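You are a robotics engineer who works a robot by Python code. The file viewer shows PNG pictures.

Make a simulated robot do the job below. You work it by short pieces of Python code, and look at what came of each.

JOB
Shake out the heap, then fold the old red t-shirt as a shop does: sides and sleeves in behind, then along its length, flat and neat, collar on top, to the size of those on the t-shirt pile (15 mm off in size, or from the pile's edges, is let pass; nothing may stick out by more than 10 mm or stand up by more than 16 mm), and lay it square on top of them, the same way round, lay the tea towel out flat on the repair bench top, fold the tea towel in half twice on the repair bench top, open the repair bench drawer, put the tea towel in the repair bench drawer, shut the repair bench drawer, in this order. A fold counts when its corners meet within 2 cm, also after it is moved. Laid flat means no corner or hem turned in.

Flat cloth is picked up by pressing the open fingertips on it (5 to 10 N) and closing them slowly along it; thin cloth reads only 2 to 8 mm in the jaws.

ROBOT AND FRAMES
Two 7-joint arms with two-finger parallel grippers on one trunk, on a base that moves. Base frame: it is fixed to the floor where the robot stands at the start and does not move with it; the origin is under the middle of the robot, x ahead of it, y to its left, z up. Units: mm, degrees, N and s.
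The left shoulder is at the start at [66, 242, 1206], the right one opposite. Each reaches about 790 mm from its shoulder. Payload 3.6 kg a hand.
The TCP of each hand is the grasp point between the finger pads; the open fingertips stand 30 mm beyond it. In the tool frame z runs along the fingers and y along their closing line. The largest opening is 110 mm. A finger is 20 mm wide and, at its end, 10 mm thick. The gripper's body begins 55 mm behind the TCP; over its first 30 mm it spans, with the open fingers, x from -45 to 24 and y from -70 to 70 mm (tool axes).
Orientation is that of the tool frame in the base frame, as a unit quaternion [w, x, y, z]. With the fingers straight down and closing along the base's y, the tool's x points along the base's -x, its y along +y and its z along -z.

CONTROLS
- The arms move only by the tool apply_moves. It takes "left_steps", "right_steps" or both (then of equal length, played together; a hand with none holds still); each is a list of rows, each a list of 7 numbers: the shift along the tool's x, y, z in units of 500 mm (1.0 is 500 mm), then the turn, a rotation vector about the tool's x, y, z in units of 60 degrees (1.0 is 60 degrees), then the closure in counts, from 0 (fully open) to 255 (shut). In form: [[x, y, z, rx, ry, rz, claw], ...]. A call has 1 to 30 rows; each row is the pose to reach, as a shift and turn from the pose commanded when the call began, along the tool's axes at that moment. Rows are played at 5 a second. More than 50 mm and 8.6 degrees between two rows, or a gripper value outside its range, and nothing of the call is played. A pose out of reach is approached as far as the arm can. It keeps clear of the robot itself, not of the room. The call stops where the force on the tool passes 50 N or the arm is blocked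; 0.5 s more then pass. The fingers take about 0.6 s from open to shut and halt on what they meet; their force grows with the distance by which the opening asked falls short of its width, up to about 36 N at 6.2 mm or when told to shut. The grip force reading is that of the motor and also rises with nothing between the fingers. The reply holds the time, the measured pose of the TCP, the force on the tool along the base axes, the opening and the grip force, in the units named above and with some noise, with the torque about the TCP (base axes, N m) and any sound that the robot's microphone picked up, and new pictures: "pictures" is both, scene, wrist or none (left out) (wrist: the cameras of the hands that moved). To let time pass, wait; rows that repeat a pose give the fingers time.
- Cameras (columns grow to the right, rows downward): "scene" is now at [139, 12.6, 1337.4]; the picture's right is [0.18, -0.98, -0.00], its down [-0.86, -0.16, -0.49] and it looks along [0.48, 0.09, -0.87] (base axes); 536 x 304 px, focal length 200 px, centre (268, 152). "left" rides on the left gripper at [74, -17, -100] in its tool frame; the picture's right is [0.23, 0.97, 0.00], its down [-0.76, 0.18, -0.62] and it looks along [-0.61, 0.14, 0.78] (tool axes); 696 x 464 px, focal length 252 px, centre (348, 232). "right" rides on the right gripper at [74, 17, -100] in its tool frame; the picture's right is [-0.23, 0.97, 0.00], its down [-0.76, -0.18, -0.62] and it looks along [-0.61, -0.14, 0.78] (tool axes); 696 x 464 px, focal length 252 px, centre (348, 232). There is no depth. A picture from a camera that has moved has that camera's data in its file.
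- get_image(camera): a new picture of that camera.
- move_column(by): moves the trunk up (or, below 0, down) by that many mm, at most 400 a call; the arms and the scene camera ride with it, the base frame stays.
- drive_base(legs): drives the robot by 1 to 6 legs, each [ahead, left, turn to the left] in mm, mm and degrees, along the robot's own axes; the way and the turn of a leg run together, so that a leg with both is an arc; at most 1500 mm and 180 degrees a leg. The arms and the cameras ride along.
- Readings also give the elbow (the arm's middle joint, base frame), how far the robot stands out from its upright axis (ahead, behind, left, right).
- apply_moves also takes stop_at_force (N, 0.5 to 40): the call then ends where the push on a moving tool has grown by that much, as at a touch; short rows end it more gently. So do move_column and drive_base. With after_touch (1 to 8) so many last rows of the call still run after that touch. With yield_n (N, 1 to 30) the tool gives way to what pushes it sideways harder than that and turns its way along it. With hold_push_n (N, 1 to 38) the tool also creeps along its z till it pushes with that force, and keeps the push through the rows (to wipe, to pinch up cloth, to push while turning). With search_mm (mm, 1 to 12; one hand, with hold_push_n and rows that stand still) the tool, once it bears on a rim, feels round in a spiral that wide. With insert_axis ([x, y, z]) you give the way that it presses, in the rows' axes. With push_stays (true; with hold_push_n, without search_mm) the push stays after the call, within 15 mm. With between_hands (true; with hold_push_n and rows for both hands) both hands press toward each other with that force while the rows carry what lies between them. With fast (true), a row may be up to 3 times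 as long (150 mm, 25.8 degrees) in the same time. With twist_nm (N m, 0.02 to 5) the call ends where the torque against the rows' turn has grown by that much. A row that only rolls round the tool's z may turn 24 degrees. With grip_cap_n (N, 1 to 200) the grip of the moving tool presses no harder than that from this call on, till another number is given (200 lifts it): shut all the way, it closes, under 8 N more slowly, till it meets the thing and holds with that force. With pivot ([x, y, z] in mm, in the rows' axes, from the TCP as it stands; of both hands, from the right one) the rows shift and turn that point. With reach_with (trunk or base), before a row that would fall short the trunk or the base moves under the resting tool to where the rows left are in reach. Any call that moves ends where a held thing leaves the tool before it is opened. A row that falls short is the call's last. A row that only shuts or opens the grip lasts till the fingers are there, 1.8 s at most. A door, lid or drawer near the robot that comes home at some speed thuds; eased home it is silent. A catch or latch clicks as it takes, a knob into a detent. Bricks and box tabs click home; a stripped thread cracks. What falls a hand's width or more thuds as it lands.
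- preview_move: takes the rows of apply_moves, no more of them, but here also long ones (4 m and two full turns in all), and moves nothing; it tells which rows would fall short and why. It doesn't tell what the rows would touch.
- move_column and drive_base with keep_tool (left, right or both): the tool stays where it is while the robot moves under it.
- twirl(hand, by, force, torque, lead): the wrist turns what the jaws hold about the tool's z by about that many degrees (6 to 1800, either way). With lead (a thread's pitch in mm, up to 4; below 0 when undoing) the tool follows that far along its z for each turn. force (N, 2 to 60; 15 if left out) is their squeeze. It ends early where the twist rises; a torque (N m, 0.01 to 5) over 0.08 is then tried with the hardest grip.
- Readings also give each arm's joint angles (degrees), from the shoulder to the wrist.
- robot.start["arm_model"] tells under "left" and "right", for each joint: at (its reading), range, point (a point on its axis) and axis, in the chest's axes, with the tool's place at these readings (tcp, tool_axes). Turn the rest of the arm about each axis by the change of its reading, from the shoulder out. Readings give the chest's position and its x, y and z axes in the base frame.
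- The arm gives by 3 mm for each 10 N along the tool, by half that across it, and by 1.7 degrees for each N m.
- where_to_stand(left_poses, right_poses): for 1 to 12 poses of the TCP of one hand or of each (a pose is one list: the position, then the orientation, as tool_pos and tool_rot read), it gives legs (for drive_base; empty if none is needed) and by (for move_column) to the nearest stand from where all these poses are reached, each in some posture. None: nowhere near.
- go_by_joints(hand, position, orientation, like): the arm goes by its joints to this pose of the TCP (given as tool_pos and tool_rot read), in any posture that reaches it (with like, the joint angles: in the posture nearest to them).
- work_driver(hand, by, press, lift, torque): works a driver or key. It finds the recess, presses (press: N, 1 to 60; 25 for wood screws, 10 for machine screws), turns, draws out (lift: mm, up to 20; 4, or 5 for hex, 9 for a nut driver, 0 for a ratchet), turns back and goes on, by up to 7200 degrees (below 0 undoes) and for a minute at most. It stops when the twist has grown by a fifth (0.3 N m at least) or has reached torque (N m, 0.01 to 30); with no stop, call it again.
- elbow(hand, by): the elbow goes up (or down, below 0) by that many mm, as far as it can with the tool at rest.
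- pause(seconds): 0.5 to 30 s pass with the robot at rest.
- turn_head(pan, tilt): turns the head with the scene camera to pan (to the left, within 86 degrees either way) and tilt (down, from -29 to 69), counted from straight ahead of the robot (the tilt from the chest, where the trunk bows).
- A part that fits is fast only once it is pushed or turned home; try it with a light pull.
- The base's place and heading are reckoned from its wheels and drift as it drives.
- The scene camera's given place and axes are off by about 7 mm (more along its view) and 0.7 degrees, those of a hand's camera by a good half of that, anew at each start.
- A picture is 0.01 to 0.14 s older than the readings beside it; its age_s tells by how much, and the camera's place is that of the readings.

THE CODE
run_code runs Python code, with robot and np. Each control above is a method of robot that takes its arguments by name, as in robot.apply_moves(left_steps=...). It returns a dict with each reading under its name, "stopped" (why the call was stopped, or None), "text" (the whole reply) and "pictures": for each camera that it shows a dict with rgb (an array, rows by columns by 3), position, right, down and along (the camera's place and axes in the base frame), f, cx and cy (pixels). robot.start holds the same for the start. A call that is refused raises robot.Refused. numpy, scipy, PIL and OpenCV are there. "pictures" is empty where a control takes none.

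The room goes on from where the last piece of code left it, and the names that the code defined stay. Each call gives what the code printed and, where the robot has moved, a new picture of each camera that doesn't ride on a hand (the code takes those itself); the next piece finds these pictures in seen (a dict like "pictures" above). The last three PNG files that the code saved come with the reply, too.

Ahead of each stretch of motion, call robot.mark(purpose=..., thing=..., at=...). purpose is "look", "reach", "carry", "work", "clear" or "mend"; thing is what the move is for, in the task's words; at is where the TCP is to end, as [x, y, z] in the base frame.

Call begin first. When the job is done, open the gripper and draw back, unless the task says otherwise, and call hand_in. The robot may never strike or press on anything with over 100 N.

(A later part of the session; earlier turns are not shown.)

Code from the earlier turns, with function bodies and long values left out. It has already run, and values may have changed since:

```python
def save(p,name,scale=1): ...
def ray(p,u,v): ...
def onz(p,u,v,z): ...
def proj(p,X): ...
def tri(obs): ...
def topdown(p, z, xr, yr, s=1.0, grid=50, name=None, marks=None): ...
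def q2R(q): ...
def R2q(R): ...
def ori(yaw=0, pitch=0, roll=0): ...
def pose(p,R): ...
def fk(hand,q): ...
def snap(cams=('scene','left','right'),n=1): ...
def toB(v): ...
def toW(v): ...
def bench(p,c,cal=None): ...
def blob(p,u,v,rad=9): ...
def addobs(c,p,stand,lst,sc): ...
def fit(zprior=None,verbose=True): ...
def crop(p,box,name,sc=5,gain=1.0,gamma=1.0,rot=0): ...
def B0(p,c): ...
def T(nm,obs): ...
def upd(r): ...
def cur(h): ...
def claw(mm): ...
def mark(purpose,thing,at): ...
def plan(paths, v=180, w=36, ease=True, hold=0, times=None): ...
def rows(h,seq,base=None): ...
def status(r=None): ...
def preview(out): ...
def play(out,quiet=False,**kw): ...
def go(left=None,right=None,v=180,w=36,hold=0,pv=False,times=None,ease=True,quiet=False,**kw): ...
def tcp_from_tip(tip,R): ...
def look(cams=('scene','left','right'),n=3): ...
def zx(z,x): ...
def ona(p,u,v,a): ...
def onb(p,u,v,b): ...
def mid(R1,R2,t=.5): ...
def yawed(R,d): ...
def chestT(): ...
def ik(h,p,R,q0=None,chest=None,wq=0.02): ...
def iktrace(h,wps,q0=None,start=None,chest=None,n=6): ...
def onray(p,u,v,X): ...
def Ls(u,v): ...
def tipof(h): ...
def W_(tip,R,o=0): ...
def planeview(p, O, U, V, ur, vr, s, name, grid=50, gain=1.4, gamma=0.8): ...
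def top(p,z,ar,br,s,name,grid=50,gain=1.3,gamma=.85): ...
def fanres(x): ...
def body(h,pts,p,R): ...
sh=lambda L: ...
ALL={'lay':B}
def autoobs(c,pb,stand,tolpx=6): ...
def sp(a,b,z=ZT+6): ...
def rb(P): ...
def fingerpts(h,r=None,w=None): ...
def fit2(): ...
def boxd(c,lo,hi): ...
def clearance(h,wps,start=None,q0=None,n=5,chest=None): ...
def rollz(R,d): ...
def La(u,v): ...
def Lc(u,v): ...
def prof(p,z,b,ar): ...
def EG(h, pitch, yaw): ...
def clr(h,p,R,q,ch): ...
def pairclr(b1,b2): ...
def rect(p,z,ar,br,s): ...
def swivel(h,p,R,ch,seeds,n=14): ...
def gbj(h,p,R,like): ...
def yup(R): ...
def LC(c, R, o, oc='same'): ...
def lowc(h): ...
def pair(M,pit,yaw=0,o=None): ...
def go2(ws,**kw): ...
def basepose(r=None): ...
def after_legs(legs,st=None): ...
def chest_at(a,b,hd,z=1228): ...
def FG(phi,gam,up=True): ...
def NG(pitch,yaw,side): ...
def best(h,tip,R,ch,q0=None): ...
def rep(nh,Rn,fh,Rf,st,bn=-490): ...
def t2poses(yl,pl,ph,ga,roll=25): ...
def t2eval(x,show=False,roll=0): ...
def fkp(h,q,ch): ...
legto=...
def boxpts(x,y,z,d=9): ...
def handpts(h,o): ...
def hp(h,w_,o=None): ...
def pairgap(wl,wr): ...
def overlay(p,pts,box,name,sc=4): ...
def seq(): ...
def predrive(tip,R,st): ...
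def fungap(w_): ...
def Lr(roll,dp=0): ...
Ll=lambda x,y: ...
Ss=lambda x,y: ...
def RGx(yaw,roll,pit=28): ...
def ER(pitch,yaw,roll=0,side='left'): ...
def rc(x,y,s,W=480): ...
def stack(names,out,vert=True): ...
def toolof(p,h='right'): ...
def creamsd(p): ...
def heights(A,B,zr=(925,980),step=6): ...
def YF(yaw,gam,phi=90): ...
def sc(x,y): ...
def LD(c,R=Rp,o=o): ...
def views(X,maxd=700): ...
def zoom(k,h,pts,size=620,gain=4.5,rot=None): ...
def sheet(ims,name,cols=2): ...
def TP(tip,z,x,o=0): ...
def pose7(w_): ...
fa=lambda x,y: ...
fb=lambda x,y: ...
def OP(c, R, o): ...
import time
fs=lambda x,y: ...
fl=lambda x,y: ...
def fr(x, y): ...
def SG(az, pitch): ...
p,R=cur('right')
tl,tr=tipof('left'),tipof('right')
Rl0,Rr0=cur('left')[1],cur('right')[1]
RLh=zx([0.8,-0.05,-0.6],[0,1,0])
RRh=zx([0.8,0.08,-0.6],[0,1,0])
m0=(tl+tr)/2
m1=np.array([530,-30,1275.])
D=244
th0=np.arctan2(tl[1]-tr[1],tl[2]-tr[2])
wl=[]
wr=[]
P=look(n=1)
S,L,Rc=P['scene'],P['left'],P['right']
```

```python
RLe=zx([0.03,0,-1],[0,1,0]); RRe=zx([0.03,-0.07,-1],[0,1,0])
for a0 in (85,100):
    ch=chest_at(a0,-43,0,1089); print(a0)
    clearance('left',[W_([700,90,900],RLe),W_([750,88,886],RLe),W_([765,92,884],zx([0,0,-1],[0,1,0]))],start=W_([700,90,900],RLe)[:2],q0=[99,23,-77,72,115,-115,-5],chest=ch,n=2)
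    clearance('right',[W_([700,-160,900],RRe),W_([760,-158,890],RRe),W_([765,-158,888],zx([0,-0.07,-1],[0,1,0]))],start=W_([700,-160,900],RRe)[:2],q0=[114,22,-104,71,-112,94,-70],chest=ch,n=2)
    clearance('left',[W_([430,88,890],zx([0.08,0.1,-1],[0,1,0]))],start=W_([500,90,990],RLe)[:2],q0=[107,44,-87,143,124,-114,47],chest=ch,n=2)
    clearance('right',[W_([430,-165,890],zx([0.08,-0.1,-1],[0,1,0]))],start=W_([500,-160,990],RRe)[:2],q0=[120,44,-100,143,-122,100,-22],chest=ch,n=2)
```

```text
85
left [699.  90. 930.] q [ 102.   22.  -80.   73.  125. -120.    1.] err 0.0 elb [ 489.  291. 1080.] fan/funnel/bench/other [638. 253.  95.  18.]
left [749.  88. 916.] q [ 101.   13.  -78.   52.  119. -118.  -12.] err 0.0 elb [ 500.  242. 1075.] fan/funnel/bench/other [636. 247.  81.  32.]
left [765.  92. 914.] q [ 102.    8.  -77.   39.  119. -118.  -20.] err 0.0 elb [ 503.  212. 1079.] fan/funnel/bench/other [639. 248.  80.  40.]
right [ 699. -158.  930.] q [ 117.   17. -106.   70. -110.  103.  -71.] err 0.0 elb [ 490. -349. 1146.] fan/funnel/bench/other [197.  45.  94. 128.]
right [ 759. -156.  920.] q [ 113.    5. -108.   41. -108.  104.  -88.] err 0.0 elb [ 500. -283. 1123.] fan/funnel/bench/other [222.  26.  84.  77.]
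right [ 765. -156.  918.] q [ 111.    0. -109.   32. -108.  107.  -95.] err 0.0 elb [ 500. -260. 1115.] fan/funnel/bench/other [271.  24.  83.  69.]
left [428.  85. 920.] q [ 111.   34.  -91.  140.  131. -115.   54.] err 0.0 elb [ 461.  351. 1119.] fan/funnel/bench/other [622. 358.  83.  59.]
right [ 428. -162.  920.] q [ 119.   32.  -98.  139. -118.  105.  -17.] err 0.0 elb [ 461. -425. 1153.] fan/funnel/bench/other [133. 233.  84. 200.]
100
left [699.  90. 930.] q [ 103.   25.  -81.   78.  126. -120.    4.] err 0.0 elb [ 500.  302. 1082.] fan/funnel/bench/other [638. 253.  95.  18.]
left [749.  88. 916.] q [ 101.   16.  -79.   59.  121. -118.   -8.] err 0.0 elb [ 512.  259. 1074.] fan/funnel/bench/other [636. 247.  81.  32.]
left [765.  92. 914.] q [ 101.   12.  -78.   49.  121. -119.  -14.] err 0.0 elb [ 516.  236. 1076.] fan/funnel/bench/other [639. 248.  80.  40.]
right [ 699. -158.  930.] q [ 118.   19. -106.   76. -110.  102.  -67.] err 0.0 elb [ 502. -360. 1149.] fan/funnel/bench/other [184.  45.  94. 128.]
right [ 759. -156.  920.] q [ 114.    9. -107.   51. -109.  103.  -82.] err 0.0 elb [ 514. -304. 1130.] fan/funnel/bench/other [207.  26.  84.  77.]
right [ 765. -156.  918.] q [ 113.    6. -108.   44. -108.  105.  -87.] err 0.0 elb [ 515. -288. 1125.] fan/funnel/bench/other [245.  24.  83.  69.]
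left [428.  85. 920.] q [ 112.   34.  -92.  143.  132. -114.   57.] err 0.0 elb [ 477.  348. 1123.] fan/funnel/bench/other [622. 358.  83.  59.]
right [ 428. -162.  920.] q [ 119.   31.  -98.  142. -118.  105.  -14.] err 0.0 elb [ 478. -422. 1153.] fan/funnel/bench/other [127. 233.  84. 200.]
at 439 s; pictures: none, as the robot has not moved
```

```python
mark('carry','tea towel',[340,-30,1293])
r=robot.drive_base(legs=[[-168,0,0]]); upd(r); status(); print(basepose())
tl,tr=tipof('left'),tipof('right'); Rl0,Rr0=cur('left')[1],cur('right')[1]; a0=tl[0]
wl=[W_([a0,86,1160],mid(Rl0,RLe,0.25),0),W_([a0+70,82,1020],mid(Rl0,RLe,0.7),0),W_([a0+186,80,902],RLe,0)]
wr=[W_([a0,-158,1172],mid(Rr0,RRe,0.25),0),W_([a0+80,-162,1030],mid(Rr0,RRe,0.7),0),W_([a0+200,-164,906],RRe,0)]
clearance('left',wl,n=3); clearance('right',wr,n=3)
print([pairgap(a_,b_) for a_,b_ in zip(wl,wr)])
ok=go(left=wl,right=wr,v=150,pv=True)
P=look(('scene',),n=1); crop(P['scene'],(120,0,420,304),'c.png',4,3,0.7)
```

```text
left [ 337.5   92.8 1292.4] z [ 0.8  -0.05 -0.6 ] x [ 0.04  1.   -0.02] F [-0.2  0.6  0.1] w 2.5 g 36.0 elb [ 199.  355. 1267.] q [ 144.   35.  -66.  112.  138. -137.   36.]
right [ 337.1 -153.8 1292.9] z [ 0.8   0.08 -0.6 ] x [-0.06  1.    0.05] F [1.1 1.1 0.7] w 1.8 g 36.3 elb [ 153. -438. 1308.] q [ 158.   34.  -83.  110. -123.  113.  -51.]
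stopped: None clock 441.1 chest [ -21.  -43. 1089.] []
(np.float64(-111.59391387768105), np.float64(-43.2036848597513), -0.2999999999999998)
left [ 342.   87. 1183.] q [ 135.   37.  -70.  121.  138. -131.   40.] err 0.0 elb [ 223.  365. 1226.] fan/funnel/bench/other [675. 548. 327. 286.]
left [ 423.   82. 1049.] q [ 113.   33.  -74.  105.  132. -129.   27.] err 0.0 elb [ 274.  342. 1134.] fan/funnel/bench/other [636. 435. 202. 135.]
left [547.  80. 932.] q [  99.   14.  -70.   57.  119. -126.   -5.] err 0.0 elb [ 309.  244. 1066.] fan/funnel/bench/other [622. 292.  97.  26.]
right [ 342. -159. 1195.] q [ 149.   36.  -85.  118. -120.  113.  -46.] err 0.0 elb [ 184. -447. 1275.] fan/funnel/bench/other [335. 456. 337. 401.]
right [ 433. -161. 1059.] q [ 131.   30.  -96.  100. -117.  108.  -56.] err 0.0 elb [ 252. -415. 1210.] fan/funnel/bench/other [281. 310. 209. 299.]
right [ 561. -162.  936.] q [ 114.    7. -104.   45. -112.  107.  -88.] err 0.0 elb [ 306. -297. 1130.] fan/funnel/bench/other [276. 140. 100. 194.]
[100.0, 88.3, 80.3]
rows 16
PREVIEW every row is in reach
at 442 s; pictures: scene, c.png
```

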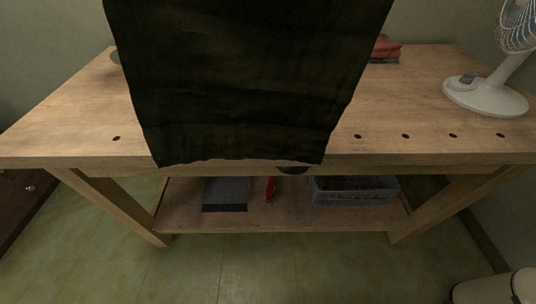

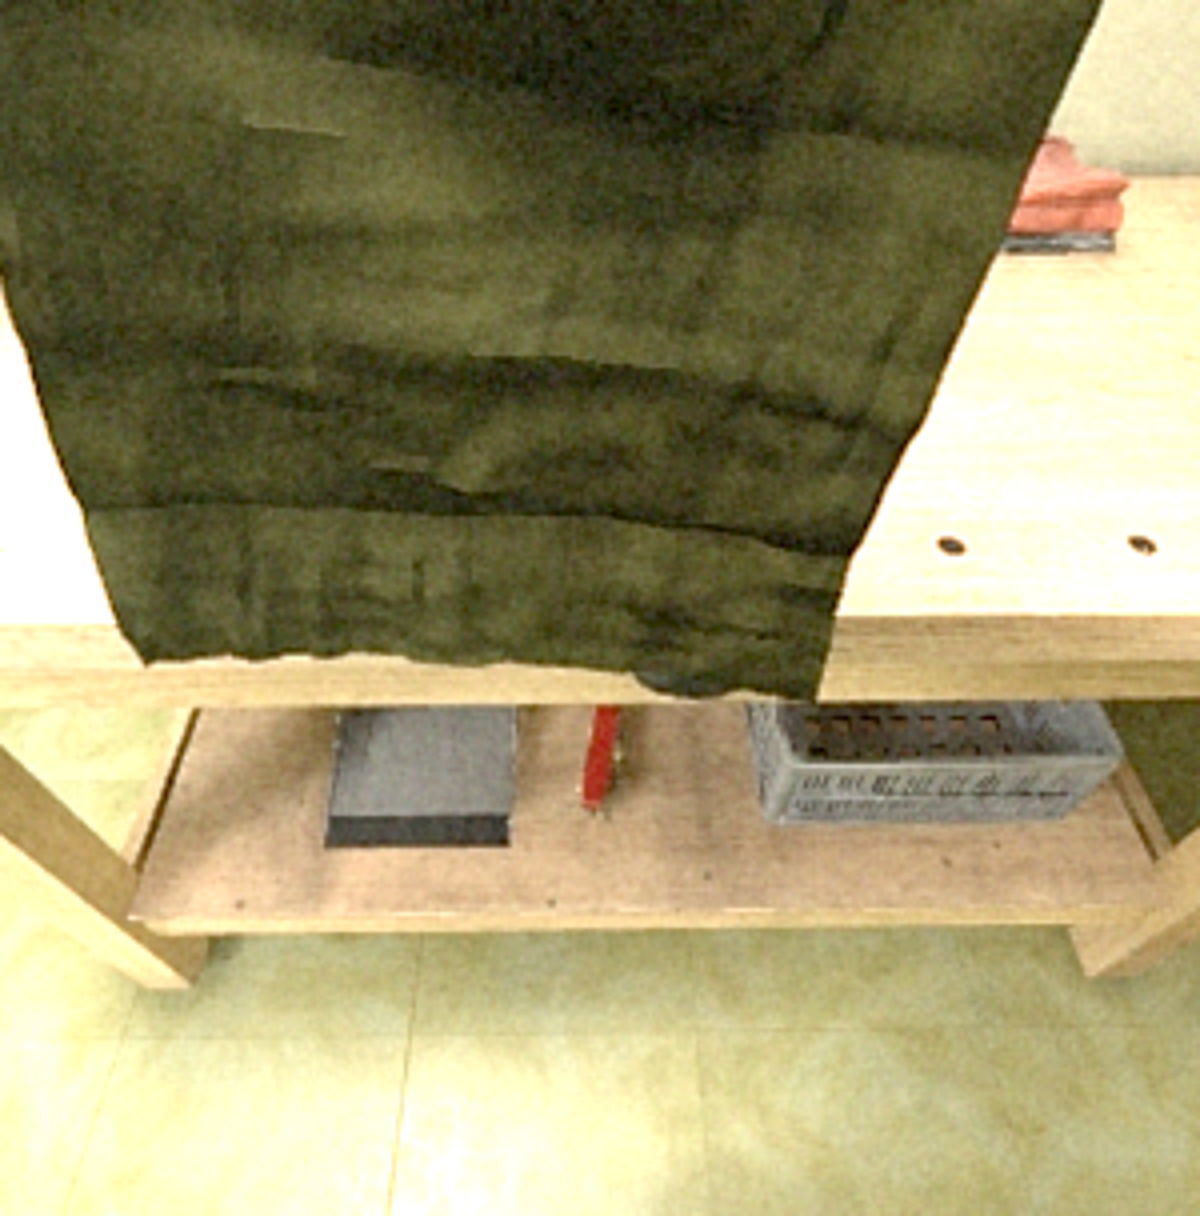

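```python
status()
import inspect
print(wl); print(wr)
```

```text
left [ 337.5   92.8 1292.4] z [ 0.8  -0.05 -0.6 ] x [ 0.04  1.   -0.02] F [-0.2  0.6  0.1] w 2.5 g 36.0 elb [ 199.  355. 1267.] q [ 144.   35.  -66.  112.  138. -137.   36.]
right [ 337.1 -153.8 1292.9] z [ 0.8   0.08 -0.6 ] x [-0.06  1.    0.05] F [1.1 1.1 0.7] w 1.8 g 36.3 elb [ 153. -438. 1308.] q [ 158.   34.  -83.  110. -123.  113.  -51.]
stopped: None clock 441.1 chest [ -21.  -43. 1089.] []
[(array([ 342.09898076,   87.05907995, 1182.87304643]), Rotation.from_matrix(array([[ 0.02846616,  0.76272072,  0.64610121],
                            [ 0.99934932, -0.00739267, -0.03530266],
                            [-0.02214966,  0.64668574, -0.76243488]])), 0), (array([ 422.64071073,   82.40367907, 1048.6647579 ]), Rotation.from_matrix(array([[ 0.00953021,  0.95553915,  0.29471021],
                            [ 0.99989251, -0.00582245, -0.01345597],
                            [-0.01114177,  0.29480677, -0.95549193]])), 0), (array([546.5824218 ,  80.        , 931.98650911]), Rotation.from_matrix(array([[ 0.        ,  0.9995503 ,  0.02998651],
                            [ 1.        ,  0.        ,  0.        ],
                            [ 0.        ,  0.02998651, -0.9995503 ]])), 0)]
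[(array([ 342.14234382, -159.20930382, 1194.90228422]), Rotation.from_matrix(array([[-0.03324917,  0.76374958,  0.64465578],
                            [ 0.99914232,  0.00947234,  0.04031013],
                            [ 0.02468045,  0.64544314, -0.76340947]])), 0), (array([ 432.65325758, -161.19745002, 1058.66023236]), Rotation.from_matrix(array([[-0.00429875,  0.95570589,  0.29429198],
                            [ 0.999561  ,  0.01273369, -0.02675167],
                            [-0.02931415,  0.29404779, -0.95534108]])), 0), (array([ 560.58461578, -161.90606364,  935.91337663]), Rotation.from_matrix(array([[ 0.00209299,  0.9995503 ,  0.02991338],
                            [ 0.99756115, -0.        , -0.06979788],
                            [-0.06976649,  0.02998651, -0.99711255]])), 0)]
at 442 s; pictures: none, as the robot has not moved
```

```python
P=look(n=1)
crop(P['scene'],(0,0,536,304),'s.png',2.4,1.6,0.8)
crop(P['left'],(0,0,696,464),'l.png',1.4,2,0.8)
crop(P['right'],(0,0,696,464),'r.png',1.4,2,0.8)
```

```text
at 445 s; pictures: s.png, l.png, r.png
```

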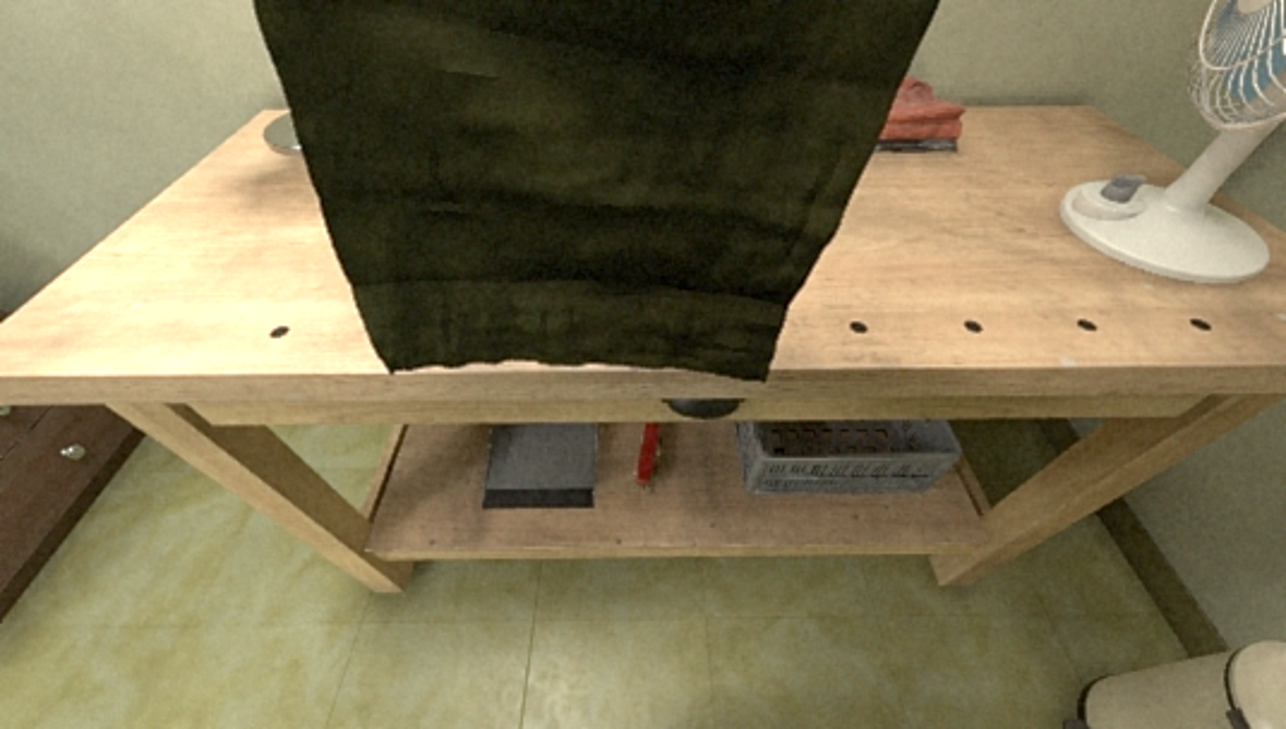

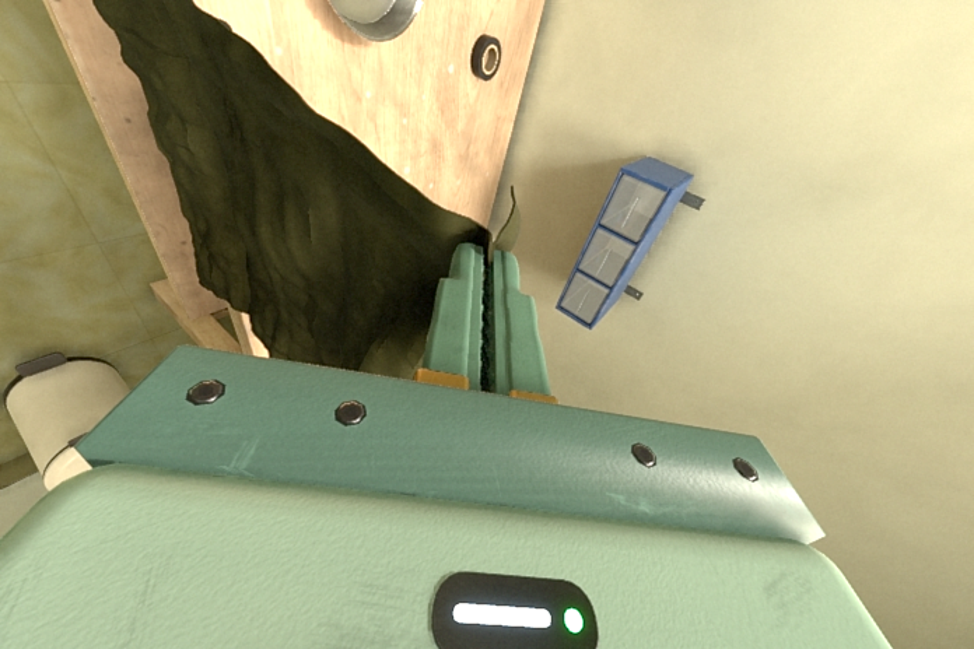

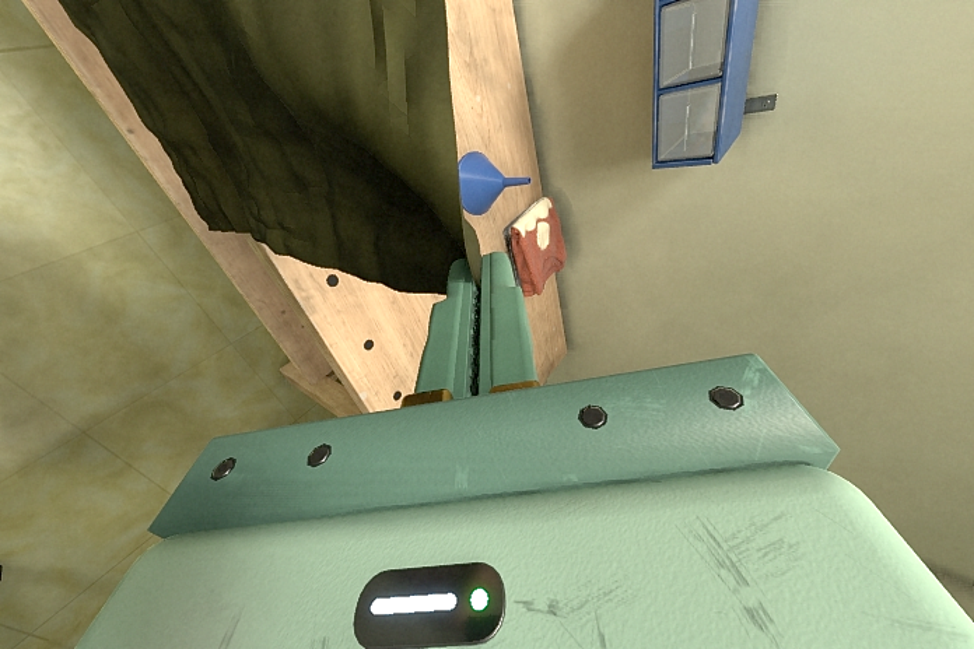

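```python
mark('carry','tea towel',[553,-42,934])
r=go(left=wl,right=wr,v=150)
P=look(n=3)
crop(P['scene'],(0,0,536,304),'s.png',2.4,1.6,0.8)
crop(P['left'],(0,0,696,464),'l.png',1.4,2,0.8)
crop(P['right'],(0,0,696,464),'r.png',1.4,2,0.8)
```

```text
left [546.7  79.7 933.1] z [ 0.04  0.   -1.  ] x [0. 1. 0.] F [-0.6  0.6  0.2] w 2.5 g 36.1 elb [ 309.  244. 1065.] q [  99.   14.  -69.   57.  119. -127.   -4.]
right [ 559.5 -161.8  936.2] z [ 0.03 -0.07 -1.  ] x [ 0.    1.   -0.07] F [-0.2  0.1 -0.4] w 1.8 g 35.9 elb [ 306. -299. 1133.] q [ 115.    8. -106.   47. -111.  106.  -87.]
stopped: None clock 449.3 chest [ -21.  -43. 1088.] []
at 450 s; pictures: scene, s.png, l.png, r.png
```

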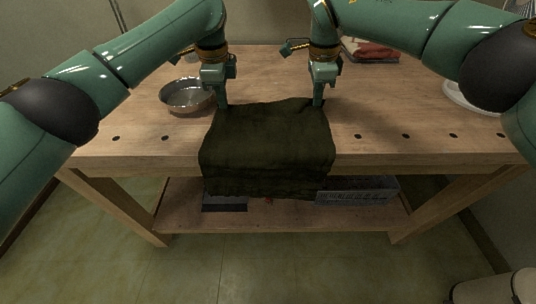

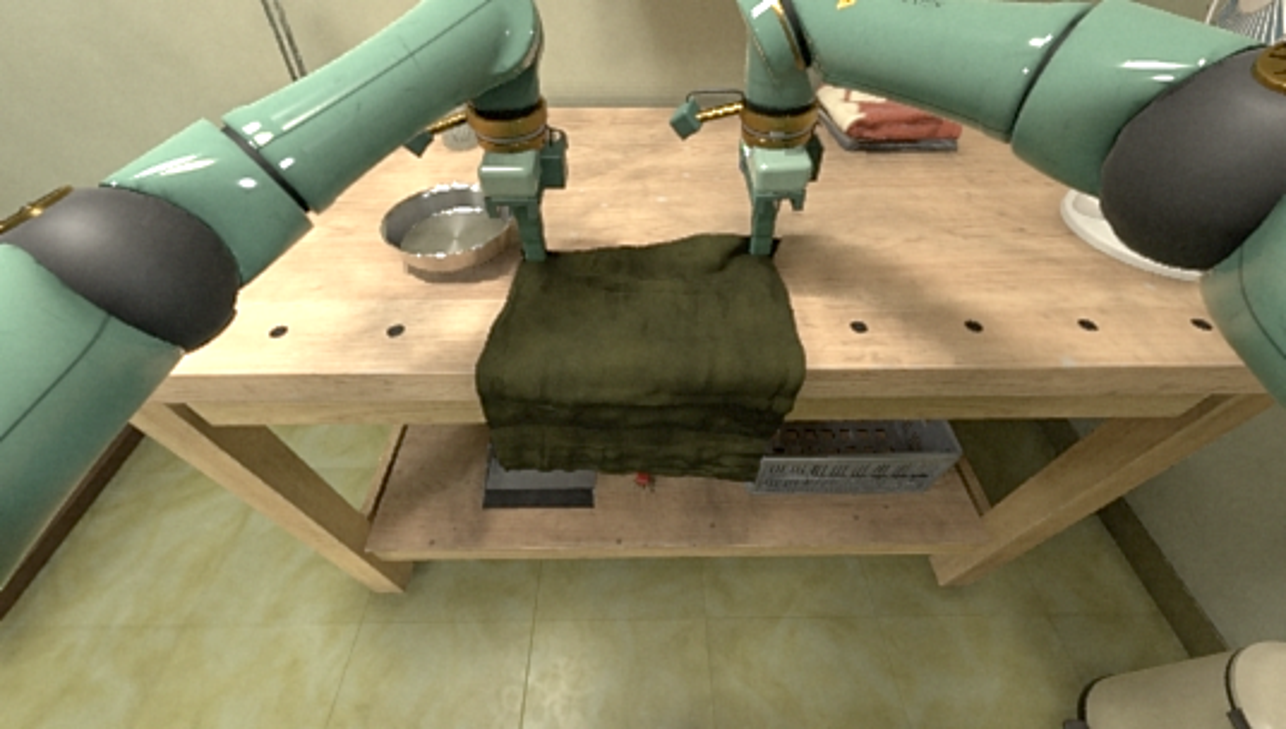

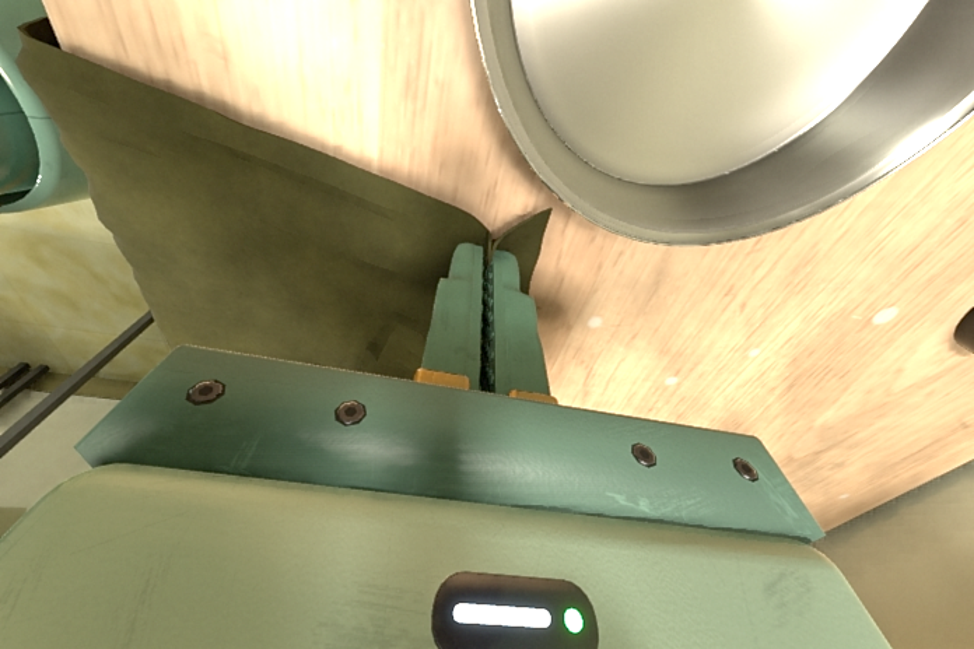

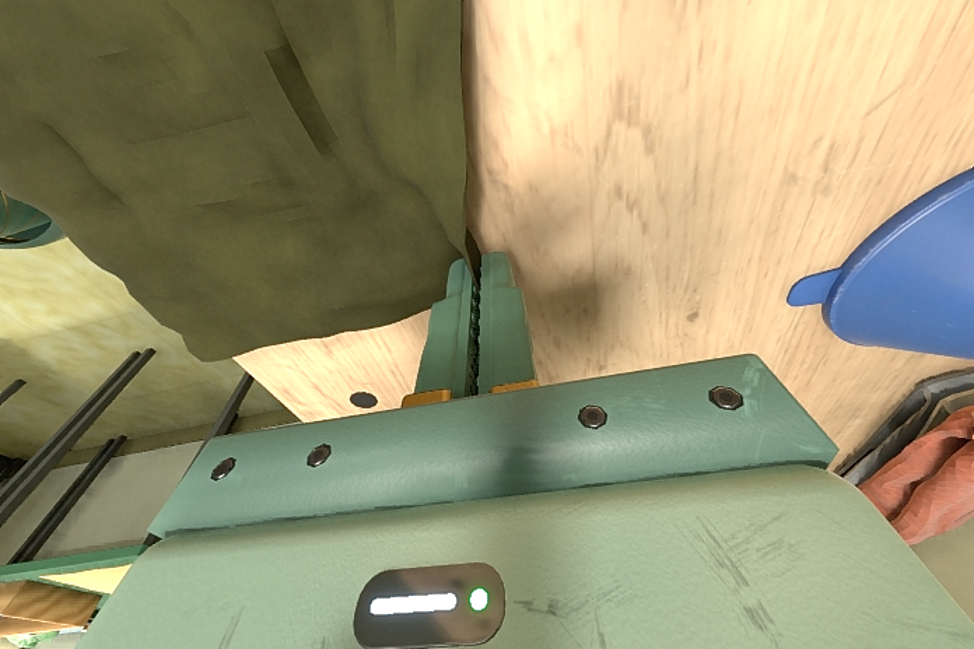

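```python
top(P['scene'],884,(330,680),(-260,200),2.4,'t.png',50,3,0.8)
planeview(P['scene'],[392,0,0],[0,-1,0],[0,0,1],(-200,260),(640,920),2.4,'v.png',50,3,0.8)
print(tipof('left'),tipof('right'),basepose())
for uv in [(205,195),(317,200)]:
    for a in (370,385,398): print(uv,a,ona(P['scene'],*uv,a).round())
```

```text
[547.74987561  79.78209736 903.11902156] [ 560.43853017 -163.82588917  906.2836612 ] (np.float64(-111.69305836381842), np.float64(-43.19063224052929), -0.2999999999999998)
(205, 195) 370 [370. 136. 743.]
(205, 195) 385 [385. 146. 715.]
(205, 195) 398 [398. 155. 691.]
(317, 200) 370 [ 370. -175.  715.]
(317, 200) 385 [ 385. -183.  686.]
(317, 200) 398 [ 398. -190.  661.]
at 450 s; pictures: t.png, v.png
```

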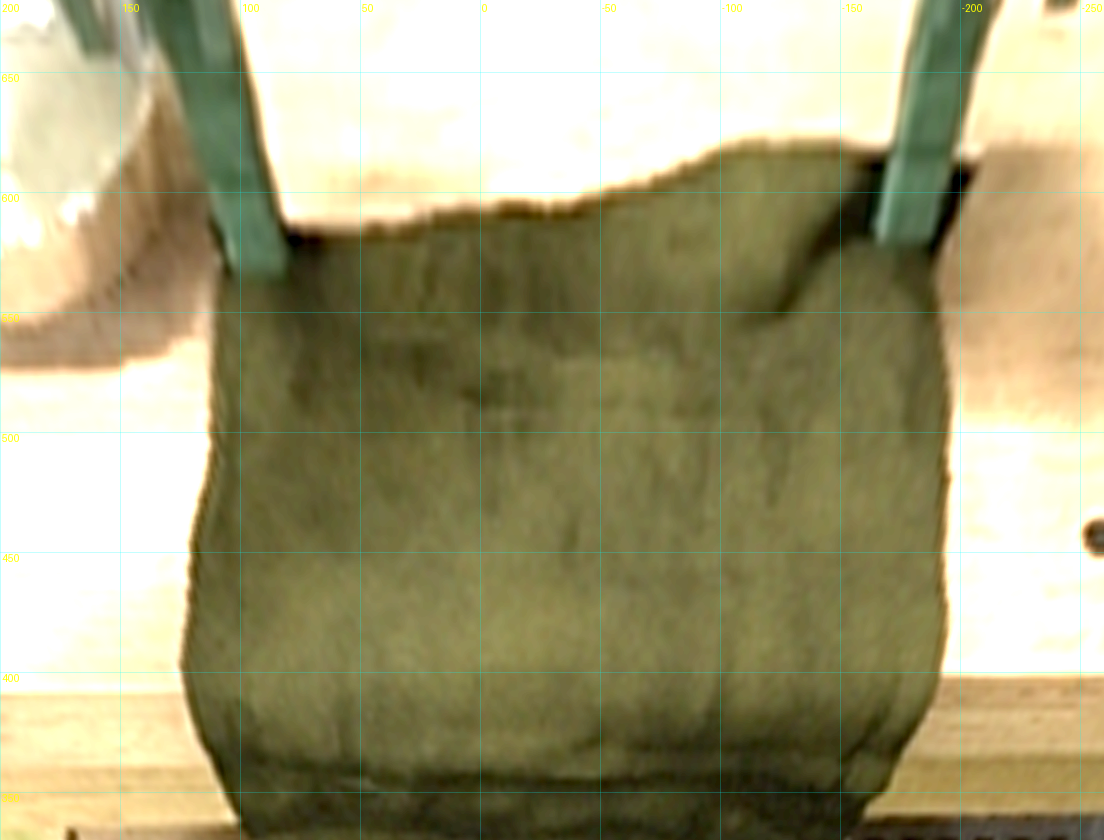

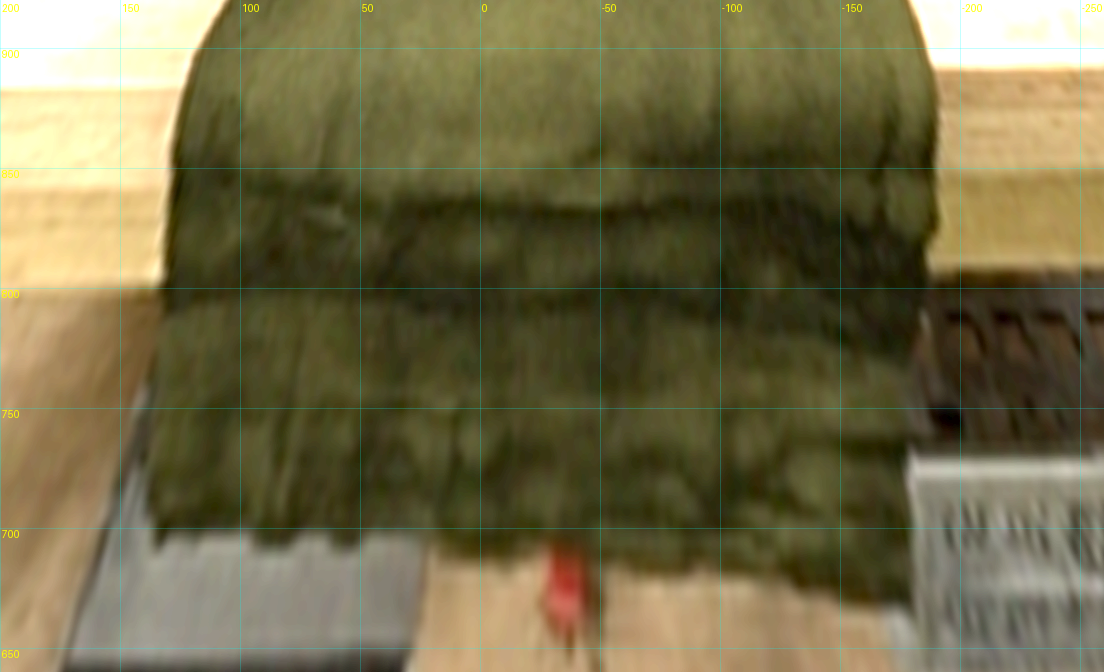

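```python
for ba in (60,75,90):
    ch=chest_at(ba,-43,0,1089)
    for h,tip,z,x in (('left',(765,100,883),(0.03,0,-1),(0,1,0)),('right',(768,-160,888),(0.03,-0.07,-1),(0,1,0)),('left',(425,100,885),(-0.0,0.05,-1),(0,1,0)),('right',(425,-160,890),(-0.0,-0.07,-1),(0,1,0))):
        R=zx(z,x); p=tcp_from_tip(tip,R); q,e,pts=ik(h,p,R,None,ch); print(ba,h,tip,q.round(),round(e,1),pts[3].round())
```

```text
60 left (765, 100, 883) [ 103.   -2.  -72.   17.  110. -113.  -35.] 0.1 [ 476.  162. 1089.]
60 right (768, -160, 888) [ 108.   -8. -106.   11. -111.  107. -105.] 7.2 [ 469. -213. 1096.]
60 left (425, 100, 885) [ 106.   40.  -87.  135.  133. -116.   44.] 0.0 [ 421.  378. 1094.]
60 right (425, -160, 890) [ 112.   34.  -92.  132. -119.  111.  -28.] 0.0 [ 438. -434. 1120.]
75 left (765, 100, 883) [  99.    7.  -69.   37.  111. -120.  -22.] 0.0 [ 492.  210. 1070.]
75 right (768, -160, 888) [ 110.   -2. -107.   24. -110.  107.  -99.] 0.0 [ 489. -243. 1107.]
75 left (425, 100, 885) [ 107.   40.  -88.  138.  133. -115.   46.] 0.0 [ 436.  378. 1097.]
75 right (425, -160, 890) [ 111.   34.  -91.  135. -120.  112.  -25.] 0.0 [ 454. -432. 1118.]
90 left (765, 100, 883) [  98.   11.  -68.   48.  113. -123.  -14.] 0.0 [ 505.  234. 1060.]
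90 right (768, -160, 888) [ 112.    4. -106.   40. -111.  105.  -89.] 0.0 [ 506. -280. 1118.]
90 left (425, 100, 885) [ 107.   40.  -88.  141.  133. -114.   49.] 0.0 [ 452.  377. 1100.]
90 right (425, -160, 890) [ 110.   33.  -90.  138. -120.  113.  -22.] 0.0 [ 470. -430. 1115.]
at 450 s; pictures: none, as the robot has not moved
```

```python
mark('carry','tea towel',[750,-33,930])
r=go(left=[W_((542,89,899),RLe,0)],right=[W_((568,-154,903),RRe,0)],v=80,quiet=True)
r=upd(robot.drive_base(legs=legto(76,-43,-0.3)))
status(); print(basepose(),tipof('left'),tipof('right'))
P=look(n=3)
top(P['scene'],884,(330,850),(-280,200),2.0,'t.png',50,2.6,0.8)
crop(P['left'],(0,0,696,464),'l.png',1.4,2,0.8)
crop(P['right'],(0,0,696,464),'r.png',1.4,2,0.8)
```

```text
left [726.   87.6 929. ] z [ 0.03  0.   -1.  ] x [0. 1. 0.] F [-0.4  0.6  0. ] w 2.5 g 35.6 elb [ 492.  255. 1061.] q [  98.   16.  -70.   60.  120. -128.   -3.]
right [ 752.2 -152.5  933. ] z [ 0.02 -0.07 -1.  ] x [ 0.    1.   -0.07] F [ 0.1  0.2 -0.3] w 1.8 g 35.7 elb [ 491. -273. 1126.] q [ 114.    2. -106.   38. -110.  108.  -91.]
stopped: None clock 455.0 chest [ 164.  -43. 1088.] []
(np.float64(77.88896823201513), np.float64(-38.899339682726456), -0.7999999999999998) [726.81074932  87.6155551  899.00984231] [ 752.97476299 -154.70787238  903.0912946 ]
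at 455 s; pictures: scene, t.png, l.png, r.png
```

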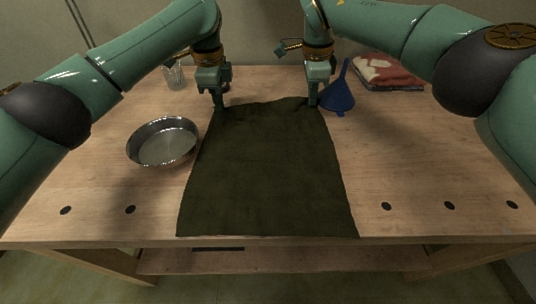

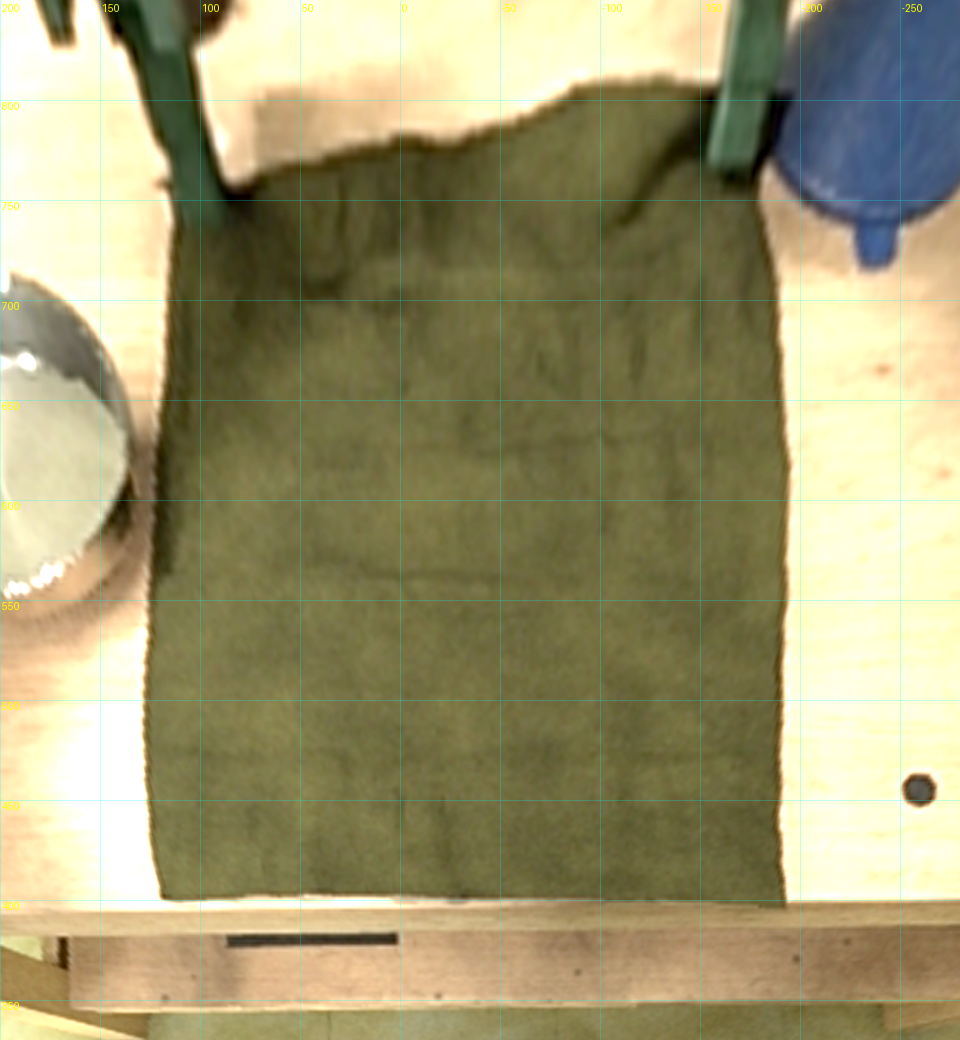

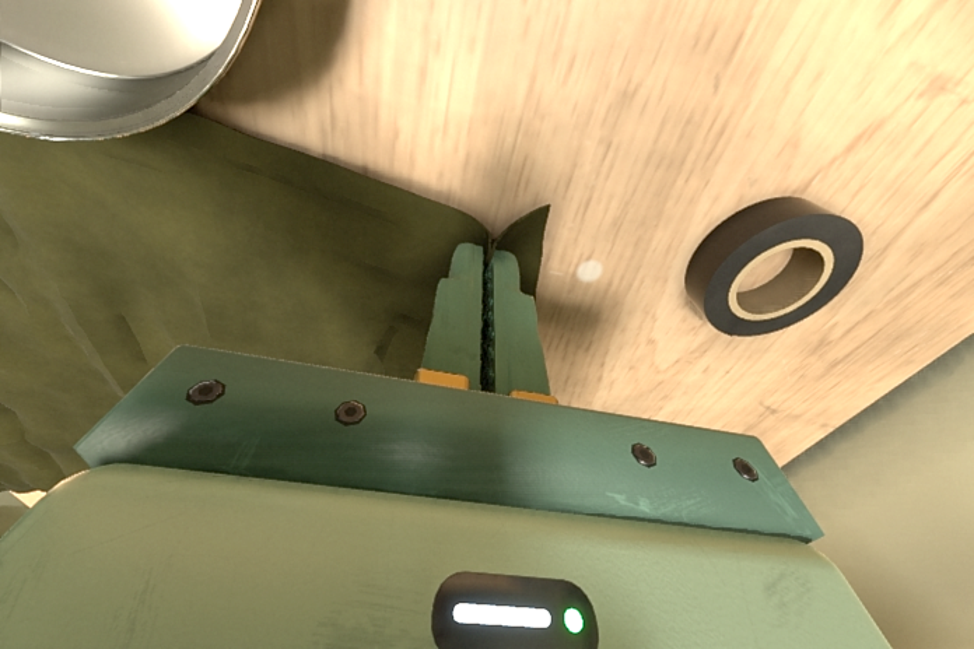

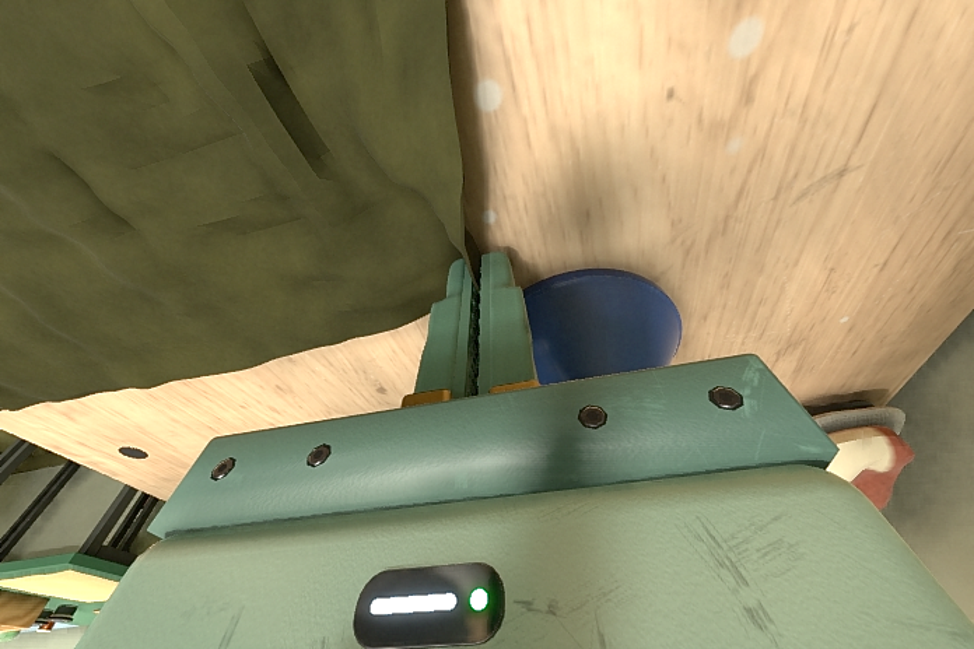

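```python
RL1=zx([0,0,-1],[0,1,0]); RR1=zx([0.08,-0.05,-1],[0,1,0])
mark('carry','tea towel',[752,-26,914])
wl=[W_((738,94,893),RL1,0),W_((744,96,885),RL1,0)]; wr=[W_((764,-149,897),RR1,0),W_((770,-147,890),RR1,0)]
ok=go(left=wl,right=wr,v=40,pv=True); print(ok['text'][:300])
if 'every row is in reach' in ok['text']:
    r=go(left=wl,right=wr,v=40,quiet=True)
    status()
    r=play({h:[(cur(h)[0],cur(h)[1],255)]*6 for h in ('left','right')},hold_push_n=2.0)
    print(tipof('left'),tipof('right'))
    P=look(n=3)
    top(P['scene'],884,(330,850),(-280,200),2.0,'t.png',50,2.6,0.8)
    crop(P['left'],(150,50,550,330),'l.png',2.4,2,0.8)
    crop(P['right'],(150,50,550,330),'r.png',2.4,2,0.8)
```

```text
rows 4
PREVIEW every row is in reach
every row is in reach
left [743.7  96.  914.6] z [ 0.  0. -1.] x [0. 1. 0.] F [-0.4  0.6  0.4] w 2.5 g 36.1 elb [ 494.  237. 1058.] q [  98.   13.  -68.   50.  116. -126.  -10.]
right [ 767.5 -144.6  920.9] z [ 0.08 -0.05 -1.  ] x [ 0.    1.   -0.05] F [0.7 0.4 3.7] w 2.0 g 36.0 elb [ 492. -263. 1114.] q [ 112.    1. -105.   34. -110.  103.  -90.]
stopped: None clock 457.0 chest [ 164.  -43. 1088.] []
left [743.6  95.6 913.8] z [ 0.  0. -1.] x [0. 1. 0.] F [-0.2  0.5  1.2] w 2.5 g 36.2 elb [ 494.  237. 1058.] q [  98.   13.  -68.   51.  116. -126.  -10.]
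right [ 767.1 -144.8  921.3] z [ 0.08 -0.05 -1.  ] x [ 0.01  1.   -0.05] F [0.5 0.5 2.1] w 2.0 g 36.1 elb [ 492. -263. 1115.] q [ 112.    1. -105.   34. -110.  103.  -90.]
stopped: None clock 458.5 chest [ 164.  -43. 1088.] []
[743.72447998  95.63266288 883.80023978] [ 769.47348253 -146.23917039  891.43321724]
at 458 s; pictures: scene, t.png, l.png, r.png
```

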